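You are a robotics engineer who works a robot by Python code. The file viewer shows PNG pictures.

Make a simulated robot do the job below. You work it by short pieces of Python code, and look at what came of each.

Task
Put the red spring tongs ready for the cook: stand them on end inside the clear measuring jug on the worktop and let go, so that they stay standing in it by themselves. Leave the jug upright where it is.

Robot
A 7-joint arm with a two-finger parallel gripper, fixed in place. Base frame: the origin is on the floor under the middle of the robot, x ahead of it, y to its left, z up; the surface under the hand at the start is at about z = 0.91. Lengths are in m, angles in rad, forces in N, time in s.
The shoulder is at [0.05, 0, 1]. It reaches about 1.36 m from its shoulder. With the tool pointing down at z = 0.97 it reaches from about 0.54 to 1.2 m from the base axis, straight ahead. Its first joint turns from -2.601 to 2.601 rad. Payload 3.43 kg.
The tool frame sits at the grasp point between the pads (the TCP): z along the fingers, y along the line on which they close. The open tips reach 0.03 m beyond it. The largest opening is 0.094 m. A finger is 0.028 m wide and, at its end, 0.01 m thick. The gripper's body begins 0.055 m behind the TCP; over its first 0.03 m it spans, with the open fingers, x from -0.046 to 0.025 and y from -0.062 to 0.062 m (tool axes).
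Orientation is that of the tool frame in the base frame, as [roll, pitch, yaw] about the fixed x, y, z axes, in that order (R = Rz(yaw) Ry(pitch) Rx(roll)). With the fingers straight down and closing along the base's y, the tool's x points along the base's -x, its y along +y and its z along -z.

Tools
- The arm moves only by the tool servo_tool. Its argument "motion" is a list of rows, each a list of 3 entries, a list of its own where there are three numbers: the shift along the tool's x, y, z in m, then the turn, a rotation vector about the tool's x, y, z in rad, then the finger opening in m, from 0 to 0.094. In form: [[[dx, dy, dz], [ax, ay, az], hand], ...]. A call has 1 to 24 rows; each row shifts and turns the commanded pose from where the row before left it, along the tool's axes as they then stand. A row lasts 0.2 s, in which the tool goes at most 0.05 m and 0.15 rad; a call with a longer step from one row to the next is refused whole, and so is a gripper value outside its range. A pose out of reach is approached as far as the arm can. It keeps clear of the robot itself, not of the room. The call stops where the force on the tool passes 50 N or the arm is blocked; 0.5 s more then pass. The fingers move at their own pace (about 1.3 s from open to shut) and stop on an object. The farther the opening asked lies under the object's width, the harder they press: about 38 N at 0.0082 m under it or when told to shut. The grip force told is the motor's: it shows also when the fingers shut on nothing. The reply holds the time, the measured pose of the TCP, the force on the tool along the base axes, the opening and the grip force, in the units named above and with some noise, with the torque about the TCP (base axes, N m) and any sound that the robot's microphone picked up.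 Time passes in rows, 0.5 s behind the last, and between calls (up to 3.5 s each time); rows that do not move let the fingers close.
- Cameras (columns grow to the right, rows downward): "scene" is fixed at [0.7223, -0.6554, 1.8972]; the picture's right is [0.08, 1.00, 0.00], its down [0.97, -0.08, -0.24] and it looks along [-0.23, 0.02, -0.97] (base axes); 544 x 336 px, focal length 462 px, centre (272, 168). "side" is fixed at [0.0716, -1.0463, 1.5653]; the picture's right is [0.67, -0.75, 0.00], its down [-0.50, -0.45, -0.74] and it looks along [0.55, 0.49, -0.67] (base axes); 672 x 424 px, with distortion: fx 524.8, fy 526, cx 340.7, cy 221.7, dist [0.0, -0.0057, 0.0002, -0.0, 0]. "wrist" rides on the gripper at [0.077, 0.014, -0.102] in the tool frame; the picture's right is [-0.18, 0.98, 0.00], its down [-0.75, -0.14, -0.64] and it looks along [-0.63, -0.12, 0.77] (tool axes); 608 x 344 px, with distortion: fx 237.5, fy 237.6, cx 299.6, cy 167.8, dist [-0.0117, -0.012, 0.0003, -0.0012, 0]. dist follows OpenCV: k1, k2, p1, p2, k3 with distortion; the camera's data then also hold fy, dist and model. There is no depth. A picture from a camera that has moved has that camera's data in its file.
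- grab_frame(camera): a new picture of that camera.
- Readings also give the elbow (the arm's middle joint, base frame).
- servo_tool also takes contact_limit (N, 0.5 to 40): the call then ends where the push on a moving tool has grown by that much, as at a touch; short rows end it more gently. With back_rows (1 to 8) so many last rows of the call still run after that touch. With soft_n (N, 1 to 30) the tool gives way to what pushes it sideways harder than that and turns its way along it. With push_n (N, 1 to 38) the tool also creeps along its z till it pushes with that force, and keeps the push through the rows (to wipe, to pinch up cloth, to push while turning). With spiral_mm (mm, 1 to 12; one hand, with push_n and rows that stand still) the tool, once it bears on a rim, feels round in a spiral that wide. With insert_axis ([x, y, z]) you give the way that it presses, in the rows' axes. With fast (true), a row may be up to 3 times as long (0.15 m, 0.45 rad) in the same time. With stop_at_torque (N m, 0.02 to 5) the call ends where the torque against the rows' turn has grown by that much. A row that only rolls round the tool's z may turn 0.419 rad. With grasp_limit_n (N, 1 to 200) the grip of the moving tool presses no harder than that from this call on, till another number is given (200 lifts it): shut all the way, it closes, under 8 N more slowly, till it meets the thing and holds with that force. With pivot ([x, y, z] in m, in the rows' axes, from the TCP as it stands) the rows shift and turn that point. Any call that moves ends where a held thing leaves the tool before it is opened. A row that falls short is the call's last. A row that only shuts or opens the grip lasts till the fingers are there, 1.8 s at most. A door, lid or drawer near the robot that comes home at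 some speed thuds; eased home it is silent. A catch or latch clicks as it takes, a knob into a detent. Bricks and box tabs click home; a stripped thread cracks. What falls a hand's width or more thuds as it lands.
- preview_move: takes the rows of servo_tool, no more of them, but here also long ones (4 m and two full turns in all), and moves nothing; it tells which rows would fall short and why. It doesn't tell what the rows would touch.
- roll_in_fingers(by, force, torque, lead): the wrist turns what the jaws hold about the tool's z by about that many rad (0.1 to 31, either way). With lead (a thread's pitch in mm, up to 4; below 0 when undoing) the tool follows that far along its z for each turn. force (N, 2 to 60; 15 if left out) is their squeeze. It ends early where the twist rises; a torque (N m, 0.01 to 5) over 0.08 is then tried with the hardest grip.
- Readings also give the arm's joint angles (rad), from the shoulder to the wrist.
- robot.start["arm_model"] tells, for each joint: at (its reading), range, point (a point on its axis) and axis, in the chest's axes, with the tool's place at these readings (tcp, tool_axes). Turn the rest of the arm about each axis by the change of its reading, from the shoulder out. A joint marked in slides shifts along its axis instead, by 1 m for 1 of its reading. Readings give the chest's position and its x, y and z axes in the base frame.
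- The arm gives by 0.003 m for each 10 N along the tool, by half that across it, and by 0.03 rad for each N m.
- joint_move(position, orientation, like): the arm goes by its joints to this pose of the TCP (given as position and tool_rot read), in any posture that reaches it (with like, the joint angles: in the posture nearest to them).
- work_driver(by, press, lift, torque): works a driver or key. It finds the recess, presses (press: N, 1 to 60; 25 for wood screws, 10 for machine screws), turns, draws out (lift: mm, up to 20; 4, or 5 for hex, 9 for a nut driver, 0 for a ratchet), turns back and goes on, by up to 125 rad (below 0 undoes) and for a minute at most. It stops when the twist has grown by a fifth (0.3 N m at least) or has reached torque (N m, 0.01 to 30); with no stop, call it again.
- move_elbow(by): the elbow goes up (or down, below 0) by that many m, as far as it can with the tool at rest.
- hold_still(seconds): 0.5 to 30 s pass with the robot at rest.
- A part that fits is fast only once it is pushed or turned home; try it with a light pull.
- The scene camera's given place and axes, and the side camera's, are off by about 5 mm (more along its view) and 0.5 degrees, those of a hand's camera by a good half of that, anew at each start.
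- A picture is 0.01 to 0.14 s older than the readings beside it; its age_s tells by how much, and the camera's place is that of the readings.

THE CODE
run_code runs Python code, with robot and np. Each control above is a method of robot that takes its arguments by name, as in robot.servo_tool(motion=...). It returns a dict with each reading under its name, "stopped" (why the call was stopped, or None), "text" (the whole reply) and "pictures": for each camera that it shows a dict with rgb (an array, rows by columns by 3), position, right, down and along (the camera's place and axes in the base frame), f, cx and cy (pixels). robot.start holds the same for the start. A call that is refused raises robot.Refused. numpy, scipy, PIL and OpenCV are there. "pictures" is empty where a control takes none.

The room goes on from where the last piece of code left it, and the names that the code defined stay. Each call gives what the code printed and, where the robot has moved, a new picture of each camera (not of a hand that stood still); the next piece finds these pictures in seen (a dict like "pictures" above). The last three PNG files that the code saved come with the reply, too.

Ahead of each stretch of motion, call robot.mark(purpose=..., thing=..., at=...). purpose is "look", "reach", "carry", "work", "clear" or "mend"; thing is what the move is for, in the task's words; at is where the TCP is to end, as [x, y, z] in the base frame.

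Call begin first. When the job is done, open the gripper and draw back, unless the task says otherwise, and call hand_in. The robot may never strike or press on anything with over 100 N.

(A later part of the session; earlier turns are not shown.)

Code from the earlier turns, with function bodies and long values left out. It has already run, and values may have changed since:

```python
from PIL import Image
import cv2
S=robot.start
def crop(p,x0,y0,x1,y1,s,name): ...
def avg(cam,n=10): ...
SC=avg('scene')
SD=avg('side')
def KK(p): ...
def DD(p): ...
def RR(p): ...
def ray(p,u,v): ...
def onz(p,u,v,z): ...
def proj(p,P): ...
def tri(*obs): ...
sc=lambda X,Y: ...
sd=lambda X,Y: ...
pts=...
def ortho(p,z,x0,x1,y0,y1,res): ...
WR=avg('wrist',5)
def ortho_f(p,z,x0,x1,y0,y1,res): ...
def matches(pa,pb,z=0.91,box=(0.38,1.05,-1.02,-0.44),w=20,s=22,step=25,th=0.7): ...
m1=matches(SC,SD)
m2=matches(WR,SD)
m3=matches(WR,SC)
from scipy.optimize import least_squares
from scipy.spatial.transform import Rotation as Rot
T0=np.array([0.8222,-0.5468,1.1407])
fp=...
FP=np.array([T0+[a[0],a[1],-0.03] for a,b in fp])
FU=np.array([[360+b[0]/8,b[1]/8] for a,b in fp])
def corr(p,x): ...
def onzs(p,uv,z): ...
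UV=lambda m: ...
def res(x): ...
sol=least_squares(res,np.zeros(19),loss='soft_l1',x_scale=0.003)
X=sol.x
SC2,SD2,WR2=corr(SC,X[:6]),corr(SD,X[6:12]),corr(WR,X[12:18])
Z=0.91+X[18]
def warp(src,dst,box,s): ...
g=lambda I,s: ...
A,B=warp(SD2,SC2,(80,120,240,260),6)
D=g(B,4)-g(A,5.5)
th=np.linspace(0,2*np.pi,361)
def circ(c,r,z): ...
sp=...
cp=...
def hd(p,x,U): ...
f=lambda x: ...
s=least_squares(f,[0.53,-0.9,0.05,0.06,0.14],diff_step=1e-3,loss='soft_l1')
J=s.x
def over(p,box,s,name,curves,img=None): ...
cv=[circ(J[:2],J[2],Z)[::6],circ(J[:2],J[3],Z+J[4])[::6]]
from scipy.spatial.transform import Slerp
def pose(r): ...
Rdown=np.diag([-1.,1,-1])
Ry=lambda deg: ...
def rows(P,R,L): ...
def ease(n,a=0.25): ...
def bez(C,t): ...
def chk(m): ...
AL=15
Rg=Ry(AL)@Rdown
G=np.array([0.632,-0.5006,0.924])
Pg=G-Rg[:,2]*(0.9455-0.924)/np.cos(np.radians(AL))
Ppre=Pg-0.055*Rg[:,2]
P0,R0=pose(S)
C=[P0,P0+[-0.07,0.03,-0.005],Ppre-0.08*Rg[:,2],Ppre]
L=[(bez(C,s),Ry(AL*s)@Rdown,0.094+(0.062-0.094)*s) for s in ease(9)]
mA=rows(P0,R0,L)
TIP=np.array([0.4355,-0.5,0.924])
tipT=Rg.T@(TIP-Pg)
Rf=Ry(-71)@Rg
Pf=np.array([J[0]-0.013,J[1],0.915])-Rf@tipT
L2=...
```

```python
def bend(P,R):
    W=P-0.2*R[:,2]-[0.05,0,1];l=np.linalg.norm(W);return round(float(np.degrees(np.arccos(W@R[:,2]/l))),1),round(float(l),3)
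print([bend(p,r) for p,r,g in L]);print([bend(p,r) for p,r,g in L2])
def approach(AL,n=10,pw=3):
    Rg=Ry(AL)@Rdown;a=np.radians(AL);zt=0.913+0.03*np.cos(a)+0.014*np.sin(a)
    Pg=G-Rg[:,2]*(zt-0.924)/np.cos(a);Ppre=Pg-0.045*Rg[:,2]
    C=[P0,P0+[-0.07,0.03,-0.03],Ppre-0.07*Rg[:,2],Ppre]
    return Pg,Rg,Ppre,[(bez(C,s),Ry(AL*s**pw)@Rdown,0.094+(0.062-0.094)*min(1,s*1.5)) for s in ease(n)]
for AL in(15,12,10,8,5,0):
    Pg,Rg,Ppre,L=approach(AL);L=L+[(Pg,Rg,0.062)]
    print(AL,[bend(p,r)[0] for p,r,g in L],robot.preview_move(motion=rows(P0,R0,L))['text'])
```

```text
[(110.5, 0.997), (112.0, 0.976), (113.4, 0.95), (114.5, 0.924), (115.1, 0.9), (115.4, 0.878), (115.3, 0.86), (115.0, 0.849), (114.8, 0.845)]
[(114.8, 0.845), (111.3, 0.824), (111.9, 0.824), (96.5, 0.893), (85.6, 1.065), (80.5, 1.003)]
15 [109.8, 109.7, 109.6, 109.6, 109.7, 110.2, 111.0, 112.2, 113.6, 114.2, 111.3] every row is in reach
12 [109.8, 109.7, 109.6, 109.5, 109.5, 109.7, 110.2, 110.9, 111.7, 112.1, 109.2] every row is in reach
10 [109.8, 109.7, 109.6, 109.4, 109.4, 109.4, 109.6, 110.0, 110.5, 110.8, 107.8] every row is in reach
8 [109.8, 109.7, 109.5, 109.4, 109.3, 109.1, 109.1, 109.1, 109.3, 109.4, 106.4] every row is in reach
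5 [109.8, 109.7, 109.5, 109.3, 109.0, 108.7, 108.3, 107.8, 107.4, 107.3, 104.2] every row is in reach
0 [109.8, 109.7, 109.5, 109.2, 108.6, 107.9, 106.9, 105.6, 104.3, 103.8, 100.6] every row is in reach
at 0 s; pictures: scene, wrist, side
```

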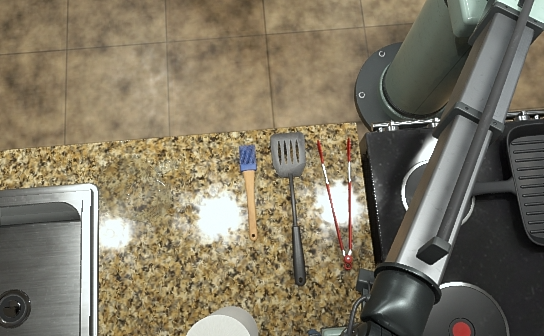

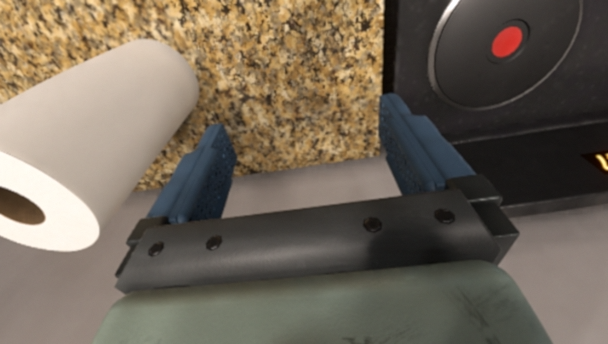

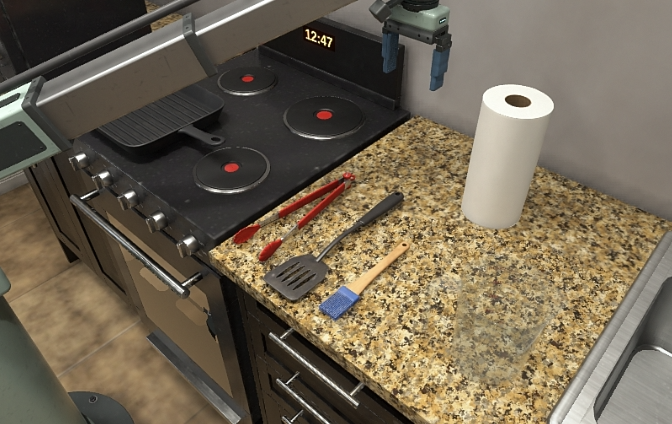

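```python
AL=12;Pg,Rg,Ppre,L=approach(AL,n=9,pw=2)
mA=rows(P0,R0,L);chk(mA);t=robot.preview_move(motion=mA)['text'];print(t)
if 'every row' in t:
    robot.mark(purpose='reach',thing='red spring tongs',at=[float(v) for v in Pg])
    r=robot.servo_tool(motion=mA);print(r['text'],Ppre,Pg)
```

```text
9 max step 0.0357647476225462 0.04383852506555785
every row is in reach
t: 2.3
position: [0.6452, -0.5016, 0.9907]
tool_rot: [3.139, -0.21, 3.141]
force: [-0.6, -0.1, -0.1]
moment: [0.0, -0.04, 0.01]
finger_gap: 0.0619
grasp_force: 0.0
joint angles: [0.668, 1.796, 0.162, 0.171, -0.138, -1.96, -0.71]
elbow: [0.6065, -0.4397, 1.1677]
joints allow a turn about the tool's z of: [0.0, -2.269]
chest position: [0.0005, -0.0008, 1.0002]
chest axes: [[1.0, 0.0, 0.0], [0.0, 1.0, 0.0], [0.0, 0.0, 1.0]] [ 0.6459 -0.5006  0.9893] [ 0.6365 -0.5006  0.9453]
at 2 s; pictures: scene, wrist, side
```

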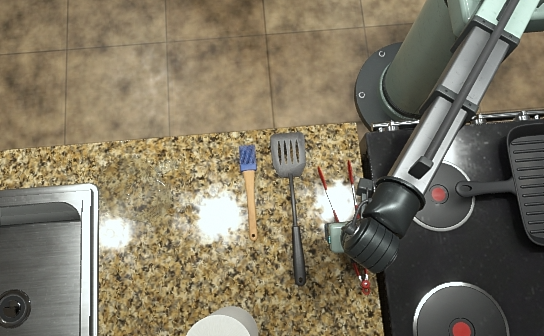

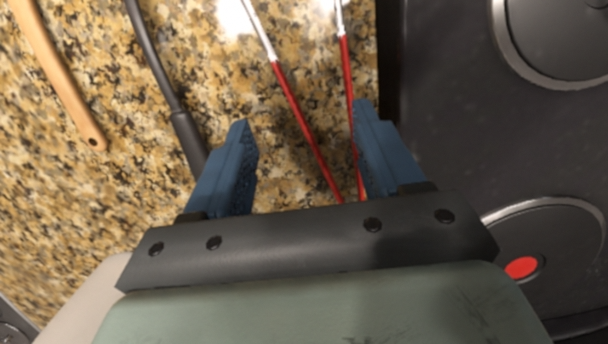

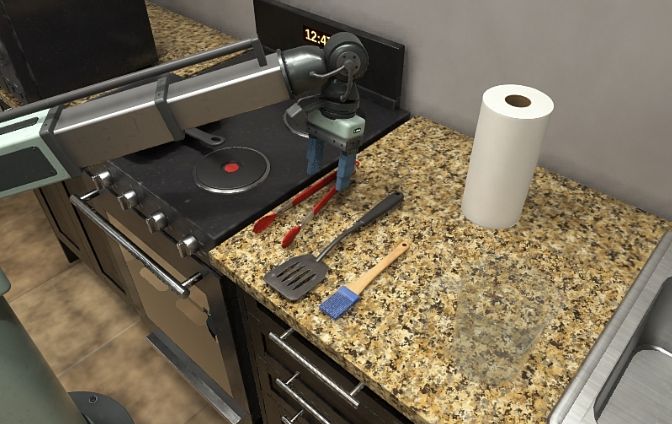

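```python
SCb=corr(avg('scene',6),X[:6]);SDb=corr(avg('side',6),X[6:12]);WRb=avg('wrist',5)
crop(SCb,290,140,400,305,6,'a.png');crop(SDb,225,125,405,265,6,'b.png');crop(WRb,180,0,440,230,4,'c.png')
print('jug change',np.abs(SDb['f32']-SD['f32'])[250:400,420:580].mean(),np.abs(SDb['f32']-SD['f32'])[250:400,420:580].max())
print('still?',np.abs(SDb['f32']-seen['side']['rgb'])[150:260,240:370].max())
```

```text
scene 0.6605438106972038 None
side 0.6623933248640215 None
wrist 3.7054713772142045 None
jug change 0.4078138888888888 6.099999999999994
still? 3.666666666666657
at 2 s; pictures: a.png, b.png, c.png
```

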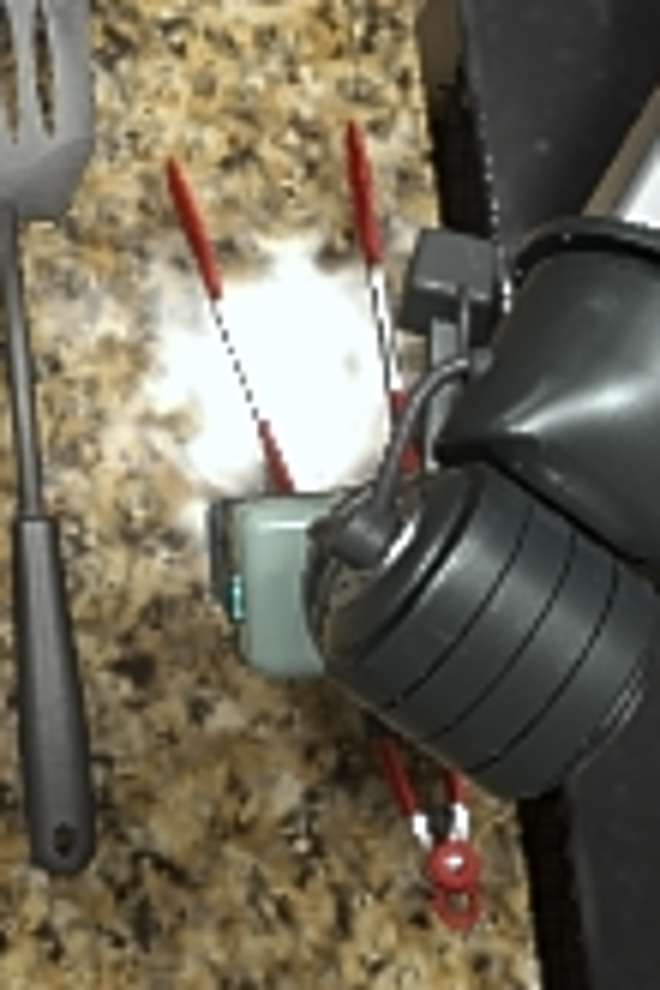

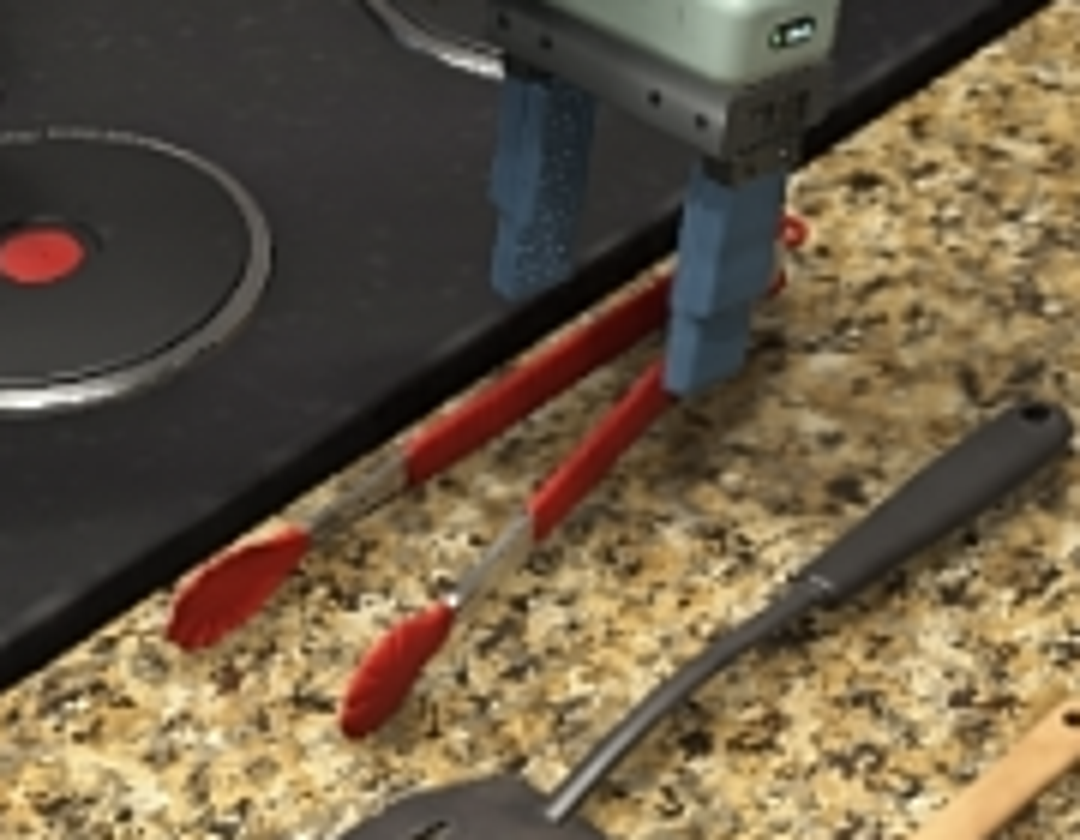

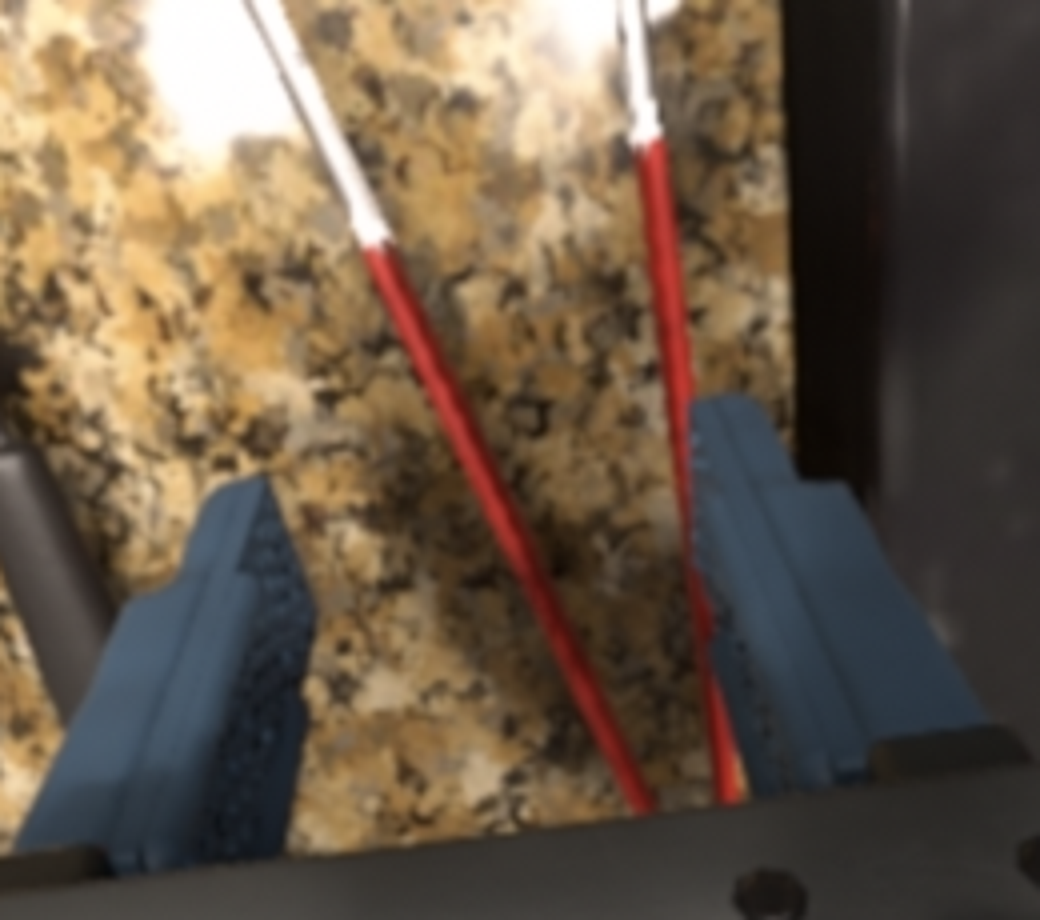

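```python
sc=lambda X,Y:(SCb,290+X/6,140+Y/6)
sd=lambda X,Y:(SDb,225+X/6,125+Y/6)
wr=lambda X,Y:(WRb,180+X/4,Y/4)
pts={'ring':(sc(458,905),sd(790,231)),'Lg':(sc(264,422),sd(531,503)),'Rg':(sc(398,391),sd(405,447)),'Lt':(sc(171,158),sd(345,725)),'Rt':(sc(352,121),sd(169,632)),
'Lg w':(wr(374,248),sd(531,503)),'Rg w':(wr(649,145),sd(405,447))}
Q={}
for k,v in pts.items():
    Q[k],e=tri(*v);print(k,Q[k],round(e[0],4))
print('hinge',onz(*sc(455,863),0.9395),'wrist',onz(*wr(374,248),0.9327),onz(*wr(649,145),0.9327))
print('worktop edge',onz(*wr(792,300),Z),'stove edge',onz(*wr(893,200),0.915))
tipm=(Q['Lt']+Q['Rt'])/2;ax=Q['ring']-tipm;print(np.degrees(np.arctan2(ax[1],ax[0])),np.linalg.norm(ax))
mm=matches(WRb,SDb,z=Z,box=(0.5,0.85,-0.8,-0.42),s=12,w=14,step=20)
for x in mm[::max(1,len(mm)//10)]: print(x[0],(x[1]-x[0])*1000,round(x[2],2))
P1,R1=pose(r);print(WRb['position'],P1+R1@[0.077,0.014,-0.102])
```

```text
ring [ 0.7632 -0.4676  0.9144] 0.0004
Lg [ 0.5914 -0.5135  0.9243] 0.0032
Rg [ 0.5842 -0.4649  0.9243] 0.0032
Lt [ 0.4911 -0.5351  0.9157] 0.0032
Rt [ 0.4827 -0.4677  0.9165] 0.0034
Lg w [ 0.5955 -0.5125  0.9235] 0.0054
Rg w [ 0.5888 -0.4629  0.9211] 0.0052
hinge [ 0.7484 -0.4713  0.9395] wrist [ 0.5994 -0.5146  0.9327] [ 0.5924 -0.468   0.9327]
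worktop edge [ 0.6235 -0.4408  0.9091] stove edge [ 0.6086 -0.424   0.915 ]
6.9824219598647845 0.2783641877977452
[ 0.566  -0.714   0.9091] [-2.4146 -0.6609  0.    ] 0.73
[ 0.586  -0.554   0.9091] [-1.1228 -0.3648  0.    ] 0.74
[ 0.606  -0.534   0.9091] [-1.5089 -0.8988  0.    ] 0.77
[ 0.626  -0.634   0.9091] [-2.011  -0.3355  0.    ] 0.96
[ 0.646  -0.714   0.9091] [-2.2629 -0.2218  0.    ] 0.86
[ 0.666  -0.714   0.9091] [-2.3122 -0.1967  0.    ] 0.95
[ 0.686  -0.754   0.9091] [-2.2228  0.1464  0.    ] 0.96
[ 0.686  -0.514   0.9091] [-1.6458 -0.7493  0.    ] 0.95
[ 0.706  -0.634   0.9091] [-1.6745 -0.0778  0.    ] 0.84
[ 0.726  -0.674   0.9091] [-2.6376 -0.6697  0.    ] 0.75
[ 0.746  -0.714   0.9091] [-1.7948  0.242   0.    ] 0.85
[ 0.5917 -0.4891  1.1049] [ 0.5912 -0.4878  1.1065]
at 2 s; pictures: none, as the robot has not moved
```

```python
zz={'ring':0.9244,'Lg':0.9327,'Rg':0.9327,'Lt':0.925,'Rt':0.925,'Lg w':0.9327,'Rg w':0.9327}
for k,v in pts.items(): print(k,[onz(*o,zz[k]) for o in v])
print(SDb['position'],SD2['position'],SDb['along'],SD2['along'],SCb['position'],SC2['position'])
M=np.array([onz(*pts[k][0],zz[k]) for k in('ring','Lg','Rg','Lt','Rt')])
def over(p,box,s,name,curves,rad=3):
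    x0,y0,x1,y1=box
    im=np.array(Image.fromarray(p['rgb']).crop(box).resize(((x1-x0)*s,(y1-y0)*s),Image.BICUBIC))
    for C in curves:
        for u in (proj(p,C)-[x0,y0])*s:
            if np.abs(u).max()<1e4: cv2.circle(im,(int(u[0]),int(u[1])),rad,(0,255,255),-1)
    Image.fromarray(im).save(name)
over(SCb,(290,140,400,305),6,'a.png',[M]);over(SDb,(225,125,405,265),6,'b.png',[M]);over(WRb,(180,0,440,230),4,'c.png',[M])
```

```text
ring [array([ 0.7626, -0.4691,  0.9244]), array([ 0.7526, -0.4769,  0.9244])]
Lg [array([ 0.5944, -0.5173,  0.9327]), array([ 0.5832, -0.5175,  0.9327])]
Rg [array([ 0.5874, -0.4692,  0.9327]), array([ 0.5762, -0.4695,  0.9327])]
Lt [array([ 0.4954, -0.5388,  0.925 ]), array([ 0.4837, -0.5393,  0.925 ])]
Rt [array([ 0.4871, -0.4721,  0.925 ]), array([ 0.4758, -0.472 ,  0.925 ])]
Lg w [array([ 0.5994, -0.5146,  0.9327]), array([ 0.5832, -0.5175,  0.9327])]
Rg w [array([ 0.5924, -0.468 ,  0.9327]), array([ 0.5762, -0.4695,  0.9327])]
[ 0.0714 -1.0443  1.5596] [ 0.0714 -1.0443  1.5596] [ 0.5533  0.497  -0.6685] [ 0.5533  0.497  -0.6685] [ 0.7227 -0.6551  1.8966] [ 0.7227 -0.6551  1.8966]
at 2 s; pictures: a.png, b.png, c.png
```

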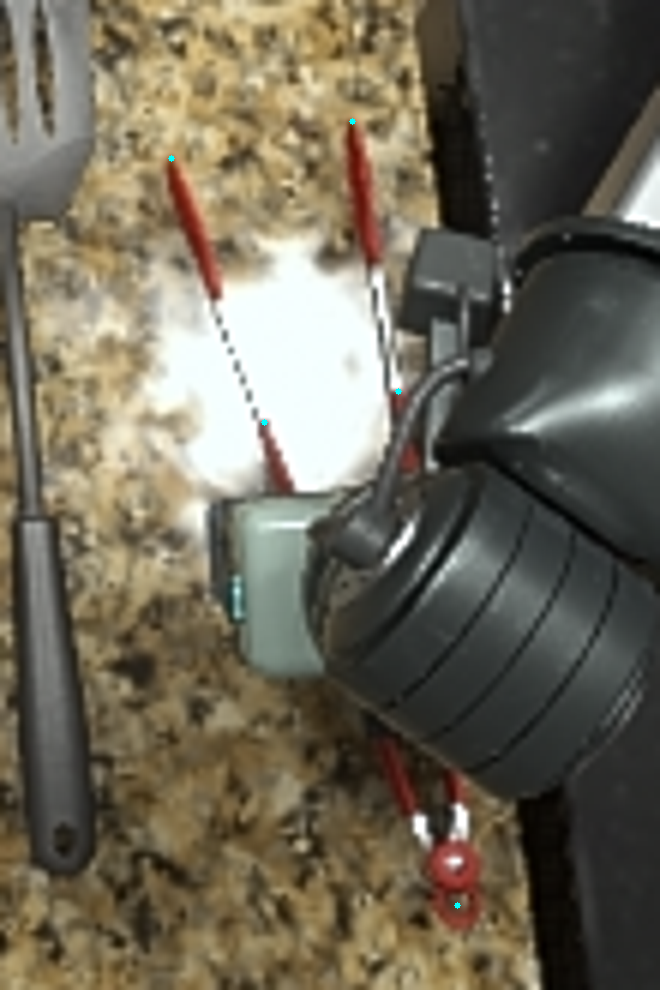

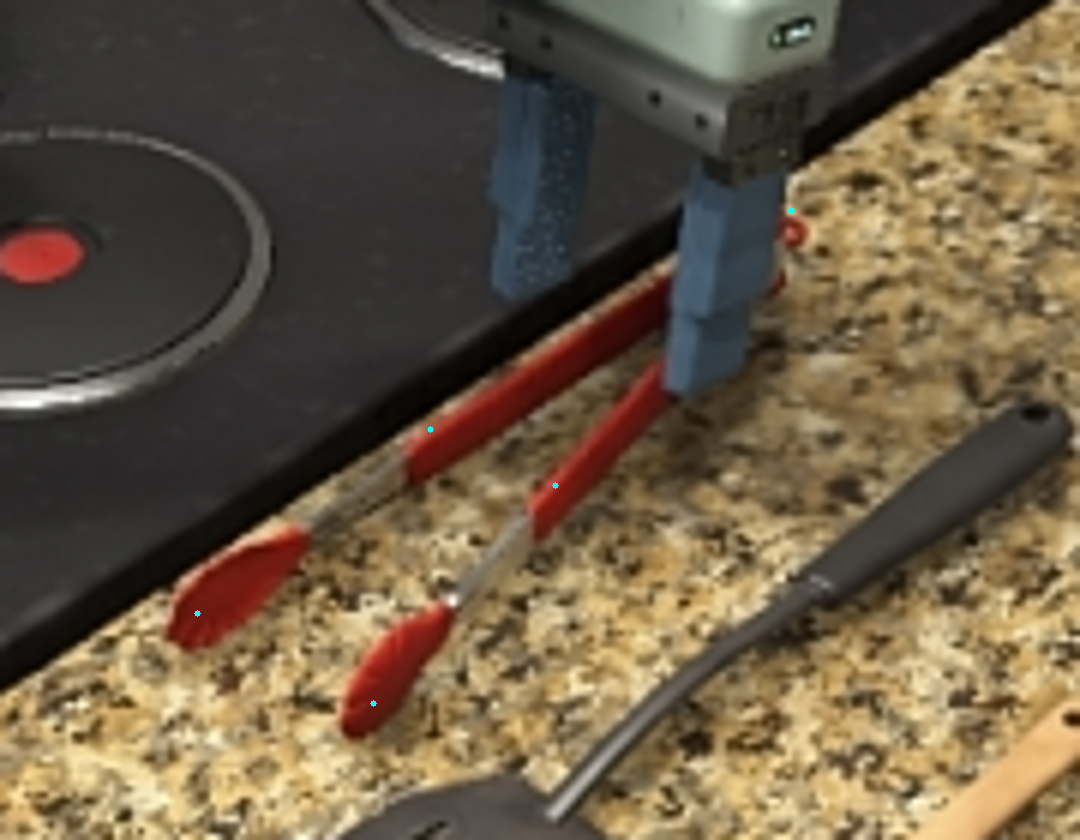

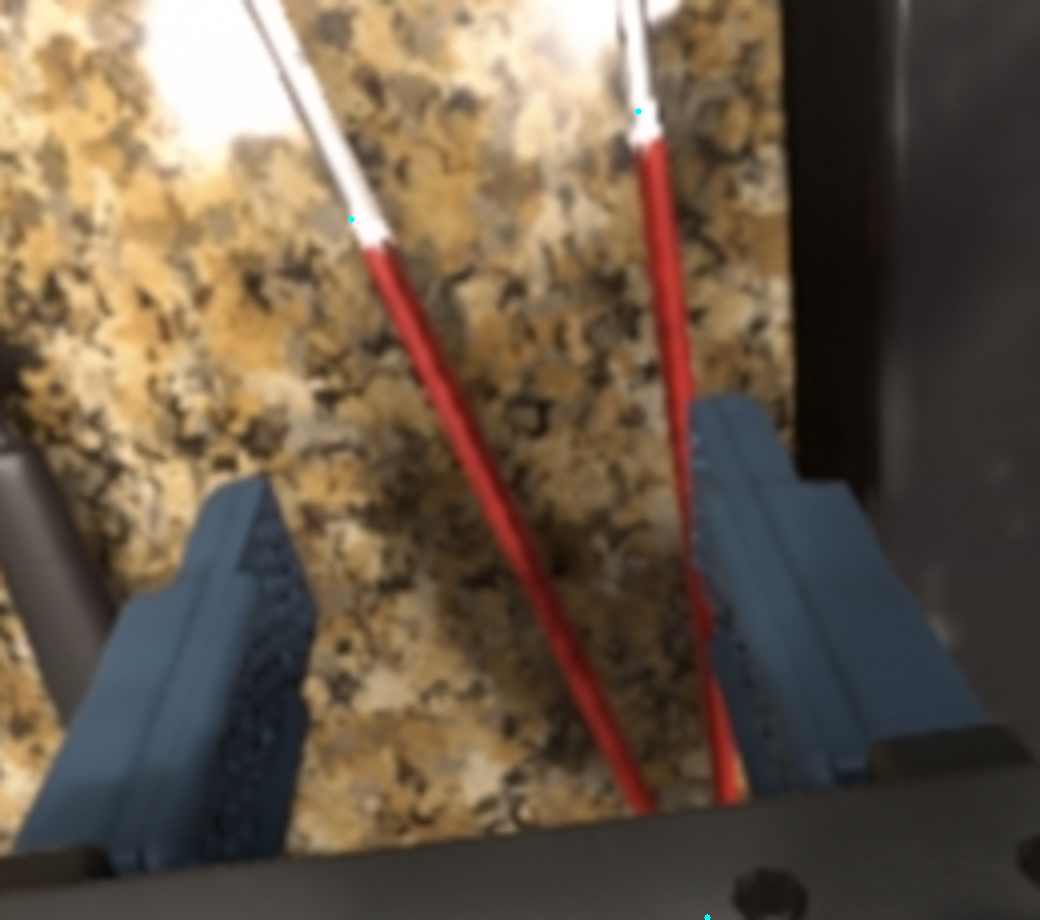

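```python
print(SCb['age_s'],SDb['age_s'],WRb['age_s'])
r=robot.hold_still(seconds=1.0);print(r['text'])
SCb=corr(avg('scene',4),X[:6]);SDb=corr(avg('side',4),X[6:12]);WRb=avg('wrist',4)
over(SCb,(290,150,410,325),6,'a.png',[M]);over(SDb,(225,125,405,265),6,'b.png',[M]);over(WRb,(180,0,440,230),4,'c.png',[M])
```

```text
0.075 0.121 0.048
t: 3.3
position: [0.6453, -0.5015, 0.9908]
tool_rot: [3.139, -0.21, 3.141]
force: [-0.1, -0.4, -0.5]
mean force: [-0.04, 0.18, -0.08]
moment: [-0.01, -0.02, 0.03]
finger_gap: 0.0619
grasp_force: 0.1
joint angles: [0.668, 1.796, 0.162, 0.171, -0.138, -1.96, -0.71]
elbow: [0.6065, -0.4397, 1.1677]
chest position: [0.0005, -0.0008, 1.0002]
chest axes: [[1.0, 0.0, 0.0], [0.0, 1.0, 0.0], [0.0, 0.0, 1.0]]
scene 0.6001695717675255 None
side 0.6012921010915514 None
wrist 4.635052335538804 None
at 3 s; pictures: scene, wrist, side, a.png, b.png, c.png
```

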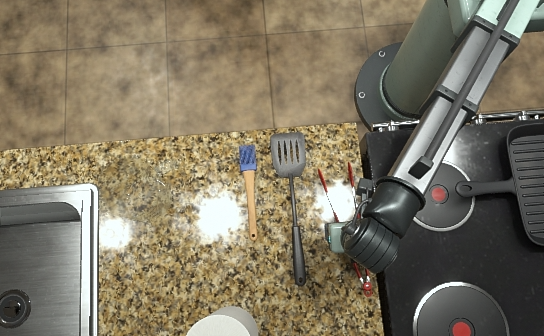

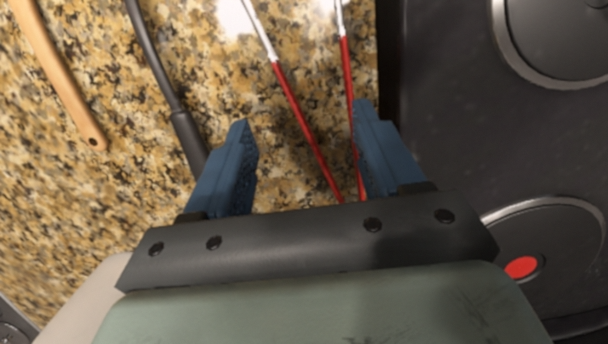

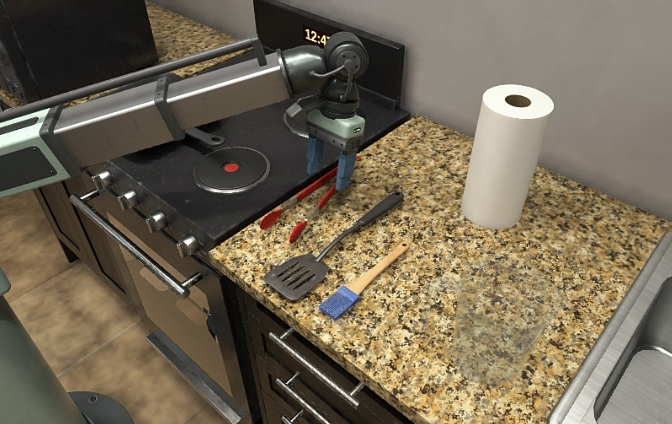

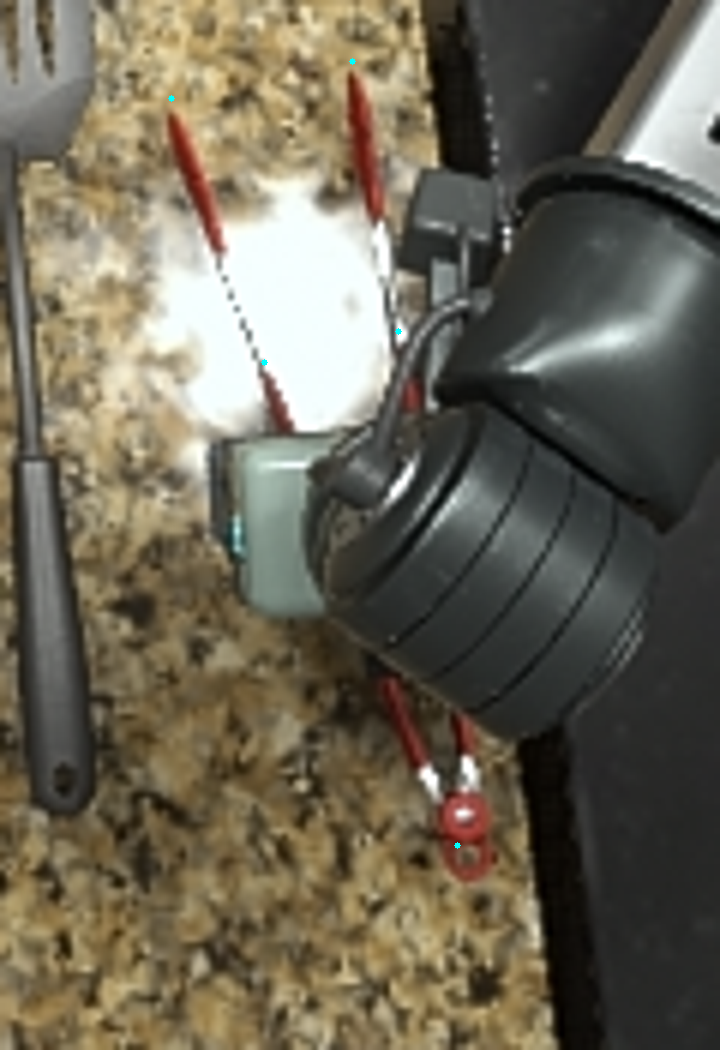

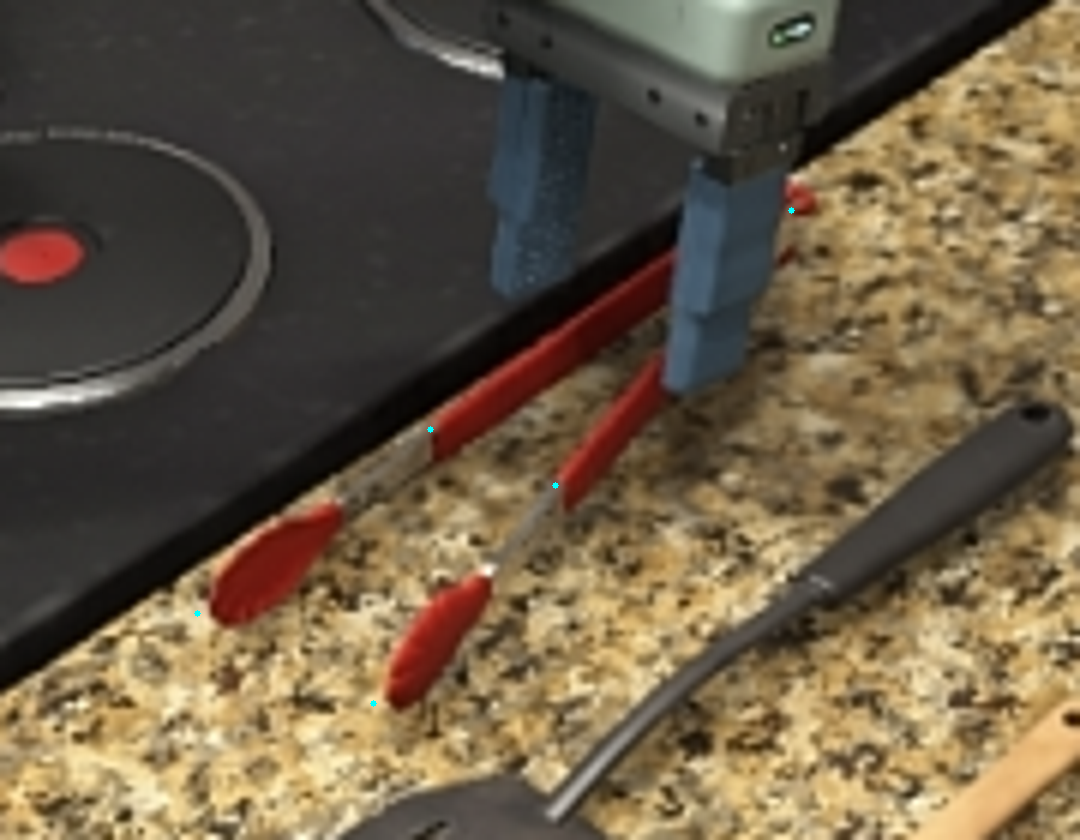

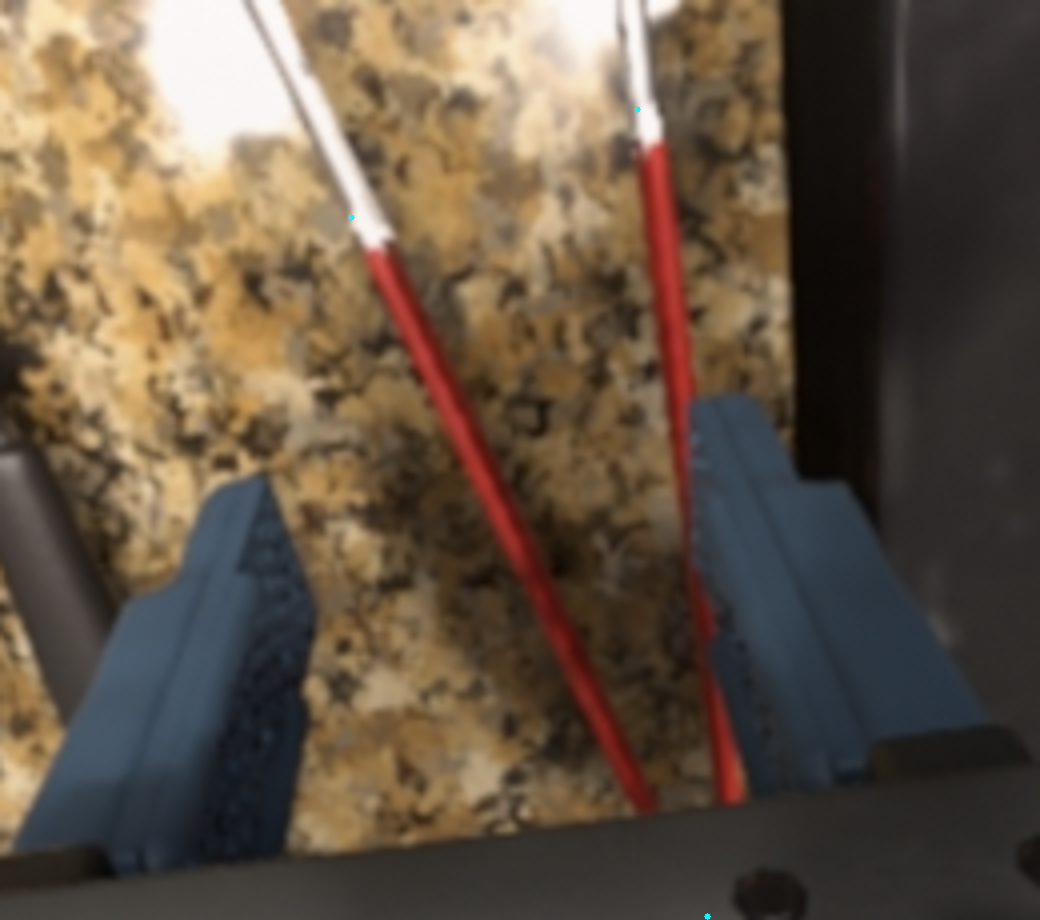

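```python
sc=lambda X,Y:(SCb,290+X/6,150+Y/6)
sd=lambda X,Y:(SDb,225+X/6,125+Y/6)
wr=lambda X,Y:(WRb,180+X/4,Y/4)
pts={'ring':(sc(467,856),sd(802,202)),'Lg':(sc(266,374),sd(560,476)),'Lt':(sc(172,113),sd(389,696)),'Rt':(sc(353,72),sd(212,606)),
'Lg w':(wr(375,251),sd(560,476)),'Rg w':(wr(651,148),sd(432,424))}
Q={}
for k,v in pts.items():
    Q[k],e=tri(*v);print(k,Q[k],round(e[0],4),[onz(*o,zz[k]) for o in v])
H=onz(*sc(463,814),0.9395);print('hinge',H)
print('wrist arms low',onz(*wr(644,805),0.932),onz(*wr(729,797),0.932))
tipm=(onz(*pts['Lt'][0],.925)+onz(*pts['Rt'][0],.925))/2;ax=H-tipm;ax[2]=0;Lh=np.linalg.norm(ax);ax/=Lh;yaw=np.degrees(np.arctan2(ax[1],ax[0]));print(yaw,Lh)
P1,R1=pose(r)
print('fingers in wrist',(proj(WRb,[P1+R1@[0.014,s*0.031,0.03] for s in(-1,1)])-[180,0])*4)
print('fingers in side',(proj(SDb,[P1+R1@[0.014,s*0.031,0.03] for s in(-1,1)])-[225,125])*6)
Rz=lambda deg:Rot.from_euler('z',deg,degrees=True).as_matrix()
G=tipm+ax*0.194;G[2]=0.924;G[1]+=0.0005
Rg=Rz(yaw)@Ry(12)@Rdown;Pg=G-Rg[:,2]*(0.9450-0.924)/np.cos(np.radians(12));print(G,Pg)
sl=Slerp([0,1],Rot.from_matrix([R1,Rg]))
C=[P1,Pg-0.047*Rg[:,2],Pg-0.04*Rg[:,2],Pg]
L=[(bez(C,s),sl(min(1,s*1.6)).as_matrix(),0.062) for s in ease(7)]
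for p,R,g in L: print(p,Rg.T@(p-Pg),bend(p,R))
mB=rows(P1,R1,L);chk(mB);print(robot.preview_move(motion=mB)['text'])
```

```text
ring [ 0.7672 -0.4679  0.925 ] 0.0015 [array([ 0.7664, -0.4666,  0.9244]), array([ 0.7685, -0.4688,  0.9244])]
Lg [ 0.5983 -0.5164  0.9332] 0.0008 [array([ 0.5987, -0.517 ,  0.9327]), array([ 0.5984, -0.5153,  0.9327])]
Lt [ 0.5009 -0.5391  0.9241] 0.0003 [array([ 0.5009, -0.539 ,  0.925 ]), array([ 0.5004, -0.5401,  0.925 ])]
Rt [ 0.4916 -0.4726  0.9252] 0.0005 [array([ 0.4912, -0.4722,  0.925 ]), array([ 0.4919, -0.4729,  0.925 ])]
Lg w [ 0.5998 -0.5144  0.9314] 0.0004 [array([ 0.6001, -0.5145,  0.9327]), array([ 0.5984, -0.5153,  0.9327])]
Rg w [ 0.5923 -0.4666  0.9306] 0.0012 [array([ 0.5931, -0.4677,  0.9327]), array([ 0.5898, -0.4676,  0.9327])]
hinge [ 0.7521 -0.4691  0.9395]
wrist arms low [ 0.7207 -0.4816  0.932 ] [ 0.7214 -0.463   0.932 ]
8.11677065383029 0.25867236192404286
fingers in wrist [[271.227  467.5679]
 [682.0242 397.2384]]
fingers in side [[658.9867 378.3693]
 [513.4084 295.9584]]
[ 0.6881 -0.4777  0.924 ] [ 0.6925 -0.4771  0.945 ]
[ 0.6569 -0.4962  0.9907] [ 0.0466 -0.0139 -0.0368] (112.2, 0.838)
[ 0.6767 -0.4871  0.9894] [ 0.0259 -0.0077 -0.0399] (111.9, 0.846)
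[ 0.6896 -0.4811  0.9856] [ 0.0119 -0.0035 -0.039 ] (111.3, 0.851)
[ 0.6956 -0.4779  0.9787] [ 0.0041 -0.0012 -0.0336] (110.6, 0.852)
[ 0.6965 -0.4767  0.9678] [ 0.0008 -0.0002 -0.0231] (109.8, 0.849)
[ 0.6942 -0.4768  0.9531] [ 0.     -0.     -0.0082] (108.8, 0.845)
[ 0.6925 -0.4771  0.945 ] [0. 0. 0.] (108.3, 0.842)
7 max step 0.02185526829583256 0.03989278806744562
every row is in reach
at 3 s; pictures: scene, wrist, side
```

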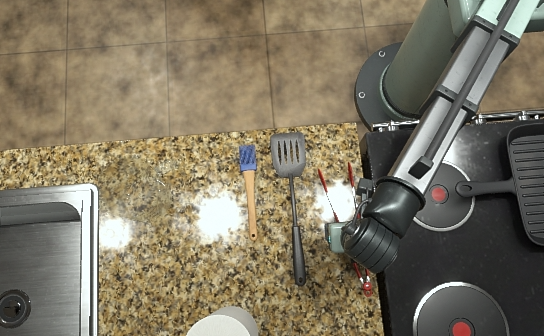

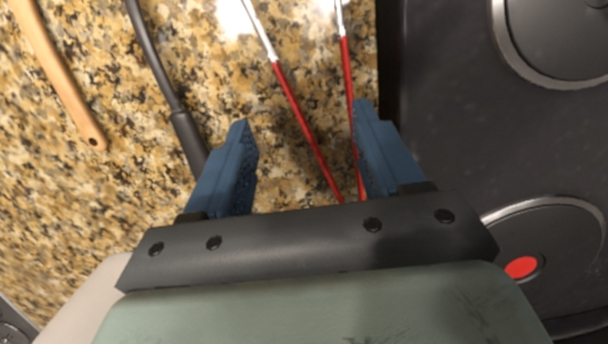

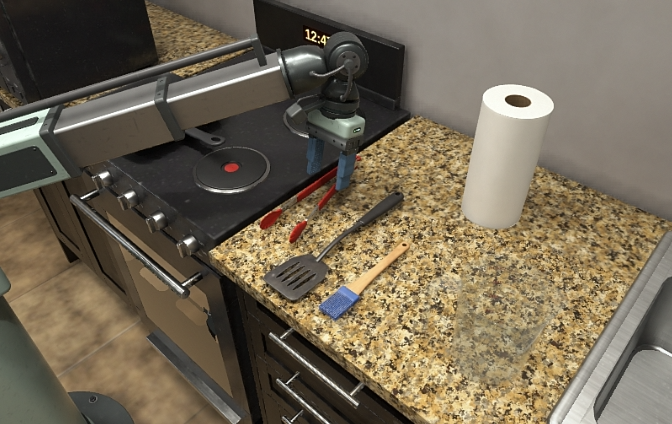

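```python
Pg=Pg+[0,0,0.0008]
C=[P1,Pg-0.047*Rg[:,2],Pg-0.04*Rg[:,2],Pg]
L=[(bez(C,s),sl(min(1,s*1.6)).as_matrix(),0.056) for s in ease(7)]
robot.mark(purpose='reach',thing='red spring tongs',at=[float(v) for v in Pg])
r=robot.servo_tool(motion=rows(P1,R1,L));print(r['text'],Pg)
```

```text
t: 5.2
position: [0.6943, -0.4766, 0.9455]
tool_rot: [3.139, -0.214, -2.998]
force: [0.7, 0.2, 0.1]
moment: [0.01, 0.0, 0.0]
finger_gap: 0.056
grasp_force: 0.0
joint angles: [0.602, 1.737, 0.168, 0.176, -0.152, -1.892, -0.78]
elbow: [0.6523, -0.4163, 1.1225]
joints allow a turn about the tool's z of: [3.665, -2.094]
chest position: [0.0005, -0.0008, 1.0002]
chest axes: [[1.0, 0.0, 0.0], [0.0, 1.0, 0.0], [0.0, 0.0, 1.0]] [ 0.6925 -0.4771  0.9458]
at 5 s; pictures: scene, wrist, side
```

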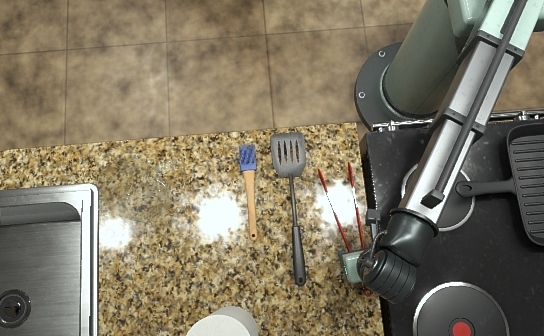

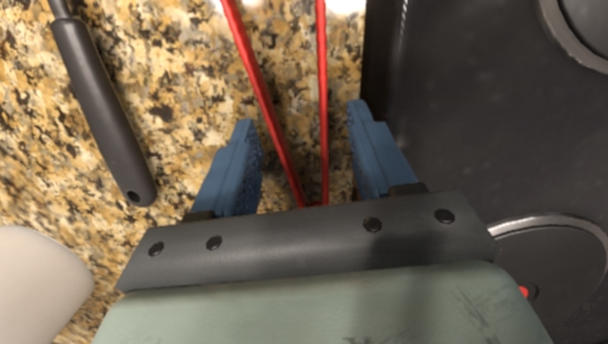

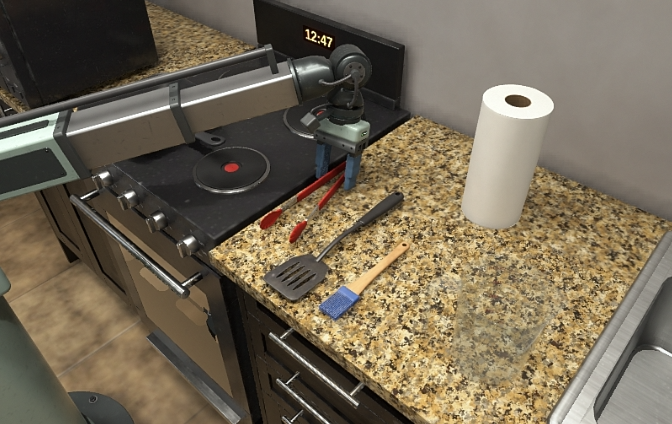

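```python
r=robot.servo_tool(motion=[[[0,0,0],[0,0,0],0.0]]);print(r['text'])
crop(r['pictures']['side'],225,110,405,265,6,'b.png')
```

```text
t: 6.3
position: [0.694, -0.4768, 0.9457]
tool_rot: [-3.141, -0.214, -2.996]
force: [-0.8, -0.5, 0.0]
mean force: [0.15, -0.09, 0.08]
moment: [0.02, 0.02, 0.06]
finger_gap: 0.013
grasp_force: 37.9
joint angles: [0.602, 1.738, 0.168, 0.176, -0.152, -1.892, -0.784]
elbow: [0.6523, -0.4163, 1.1225]
joints allow a turn about the tool's z of: [3.665, -2.094]
chest position: [0.0005, -0.0008, 1.0002]
chest axes: [[1.0, 0.0, 0.0], [0.0, 1.0, 0.0], [0.0, 0.0, 1.0]]
Traceback (most recent call last):
  File "code16", line 3, in <module>
    crop(r['pictures']['side'],225,110,405,265,6,'b.png')
         ~~~~~~~~~~~~~^^^^^^^^
KeyError: 'side'
at 6 s; pictures: scene, wrist, side
```

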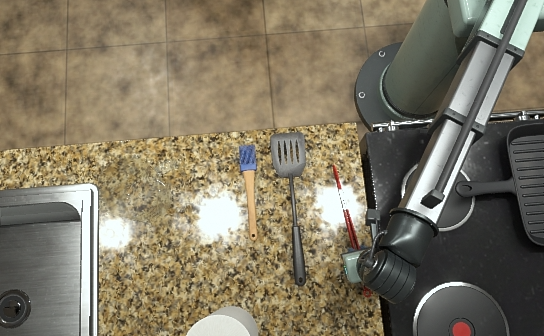

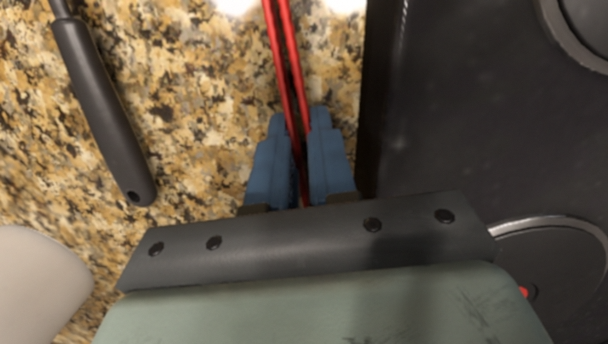

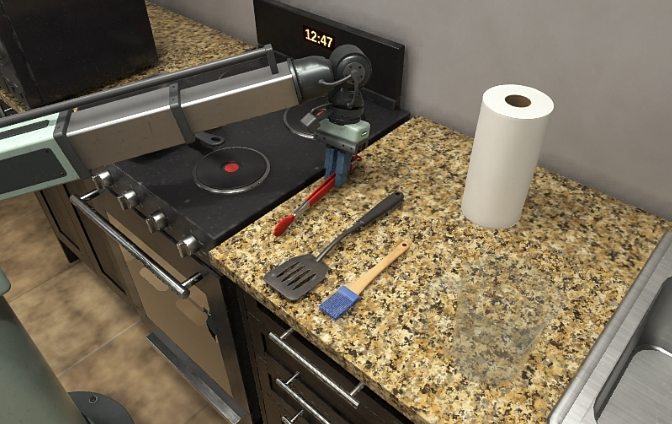

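```python
SCb=corr(seen['scene'],X[:6]);SDb=corr(seen['side'],X[6:12])
P2,R2=pose(r)
T0_=H-0.2608*ax;T0_[2]=0.9245;tipT=R2.T@(T0_-P2);axT=R2.T@ax;print(tipT,axT)
mod=lambda P,R:np.array([P+R@(tipT+axT*d) for d in(0,0.054,0.1,0.2608,0.283)])
over(SCb,(290,150,410,325),5,'a.png',[mod(P2,R2)]);over(SDb,(225,125,405,265),5,'b.png',[mod(P2,R2)])
YF=-15;LEAN=18
Rf=Rz(YF)@Ry(-(90-LEAN))@Rz(-yaw)@R2;u=Rz(YF)@[1,0,0];print(Rf@axT)
JC=np.array([J[0],J[1],0]);Te=JC+[0,0,1.085]
sl=Slerp([0,1],Rot.from_matrix([R2,Rf]))
def cp(s):
    k=np.clip((s-0.02)/0.98,0,1);k=0.5*k+0.5*k*k*(3-2*k);R=sl(k).as_matrix()
    T=bez([T0_,T0_+[0,0,0.13],Te+[0,0.06,0.075],Te],s);return T-R@tipT,R
ss=np.linspace(0,1,400);PP=np.array([cp(s)[0] for s in ss]);al=np.r_[0,np.cumsum(np.linalg.norm(np.diff(PP,axis=0),axis=1))]
L=[cp(s)+(0.0,) for s in np.interp(ease(20,0.22),al/al[-1],ss)]
for p,R,g in L: print(p,'tip',mod(p,R)[0],'ring',mod(p,R)[-1],bend(p,R))
mC=rows(P2,R2,L);chk(mC);print(robot.preview_move(motion=mC)['text'])
```

```text
[0.1931 0.0003 0.0637] [-0.9772 -0.0041 -0.2124]
[ 0.2985 -0.08    0.9511]
[ 0.694  -0.4771  0.9524] tip [ 0.494  -0.5062  0.9312] ring [ 0.7741 -0.4662  0.9312] (108.9, 0.845)
[ 0.694  -0.4809  0.971 ] tip [ 0.4943 -0.5087  0.9451] ring [ 0.7746 -0.4706  0.9516] (109.1, 0.847)
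[ 0.6939 -0.4907  0.9982] tip [ 0.4952 -0.5163  0.9638] ring [ 0.7754 -0.4814  0.9823] (108.9, 0.852)
[ 0.6935 -0.5069  1.0295] tip [ 0.4967 -0.5295  0.9839] ring [ 0.7759 -0.499   1.0183] (108.3, 0.86)
[ 0.6925 -0.5274  1.0607] tip [ 0.4987 -0.5467  1.0026] ring [ 0.7756 -0.521   1.0547] (107.2, 0.871)
[ 0.6908 -0.5503  1.0901] tip [ 0.5009 -0.5663  1.0193] ring [ 0.7742 -0.5454  1.0897] (105.9, 0.882)
[ 0.6882 -0.575   1.118 ] tip [ 0.5034 -0.5878  1.0344] ring [ 0.7715 -0.5717  1.1233] (104.3, 0.895)
[ 0.6846 -0.6011  1.1445] tip [ 0.5059 -0.6107  1.0481] ring [ 0.7674 -0.5994  1.1557] (102.6, 0.908)
[ 0.68   -0.6284  1.1696] tip [ 0.5086 -0.6349  1.0605] ring [ 0.7618 -0.6282  1.1867] (100.6, 0.921)
[ 0.6744 -0.6567  1.1933] tip [ 0.5114 -0.6603  1.0718] ring [ 0.7547 -0.6581  1.2165] (98.5, 0.935)
[ 0.6676 -0.686   1.2154] tip [ 0.5143 -0.6869  1.0819] ring [ 0.7458 -0.689   1.2447] (96.2, 0.948)
[ 0.6596 -0.7162  1.236 ] tip [ 0.5173 -0.7145  1.0908] ring [ 0.7352 -0.7206  1.2713] (93.7, 0.962)
[ 0.6504 -0.7472  1.2546] tip [ 0.5203 -0.7432  1.0985] ring [ 0.7228 -0.7531  1.2959] (91.1, 0.975)
[ 0.6398 -0.779   1.271 ] tip [ 0.5234 -0.773   1.1046] ring [ 0.7084 -0.7864  1.3183] (88.2, 0.988)
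[ 0.6279 -0.8117  1.2846] tip [ 0.5264 -0.804   1.1087] ring [ 0.6919 -0.8204  1.3376] (85.1, 1.0)
[ 0.6145 -0.8451  1.2944] tip [ 0.5294 -0.836   1.11  ] ring [ 0.6732 -0.855   1.353 ] (81.8, 1.011)
[ 0.6002 -0.877   1.2984] tip [ 0.5321 -0.867   1.1071] ring [ 0.6533 -0.8879  1.362 ] (78.4, 1.019)
[ 0.5873 -0.9025  1.2952] tip [ 0.5338 -0.8922  1.0994] ring [ 0.6352 -0.9142  1.3627] (75.5, 1.024)
[ 0.5785 -0.9174  1.2878] tip [ 0.5345 -0.907   1.0896] ring [ 0.623  -0.9295  1.3575] (73.5, 1.023)
[ 0.5756 -0.9217  1.2838] tip [ 0.5345 -0.9113  1.085 ] ring [ 0.619  -0.9339  1.3541] (72.8, 1.022)
20 max step 0.037351818596119024 0.09358648933022799
every row is in reach
at 6 s; pictures: scene, wrist, side, a.png, b.png
```

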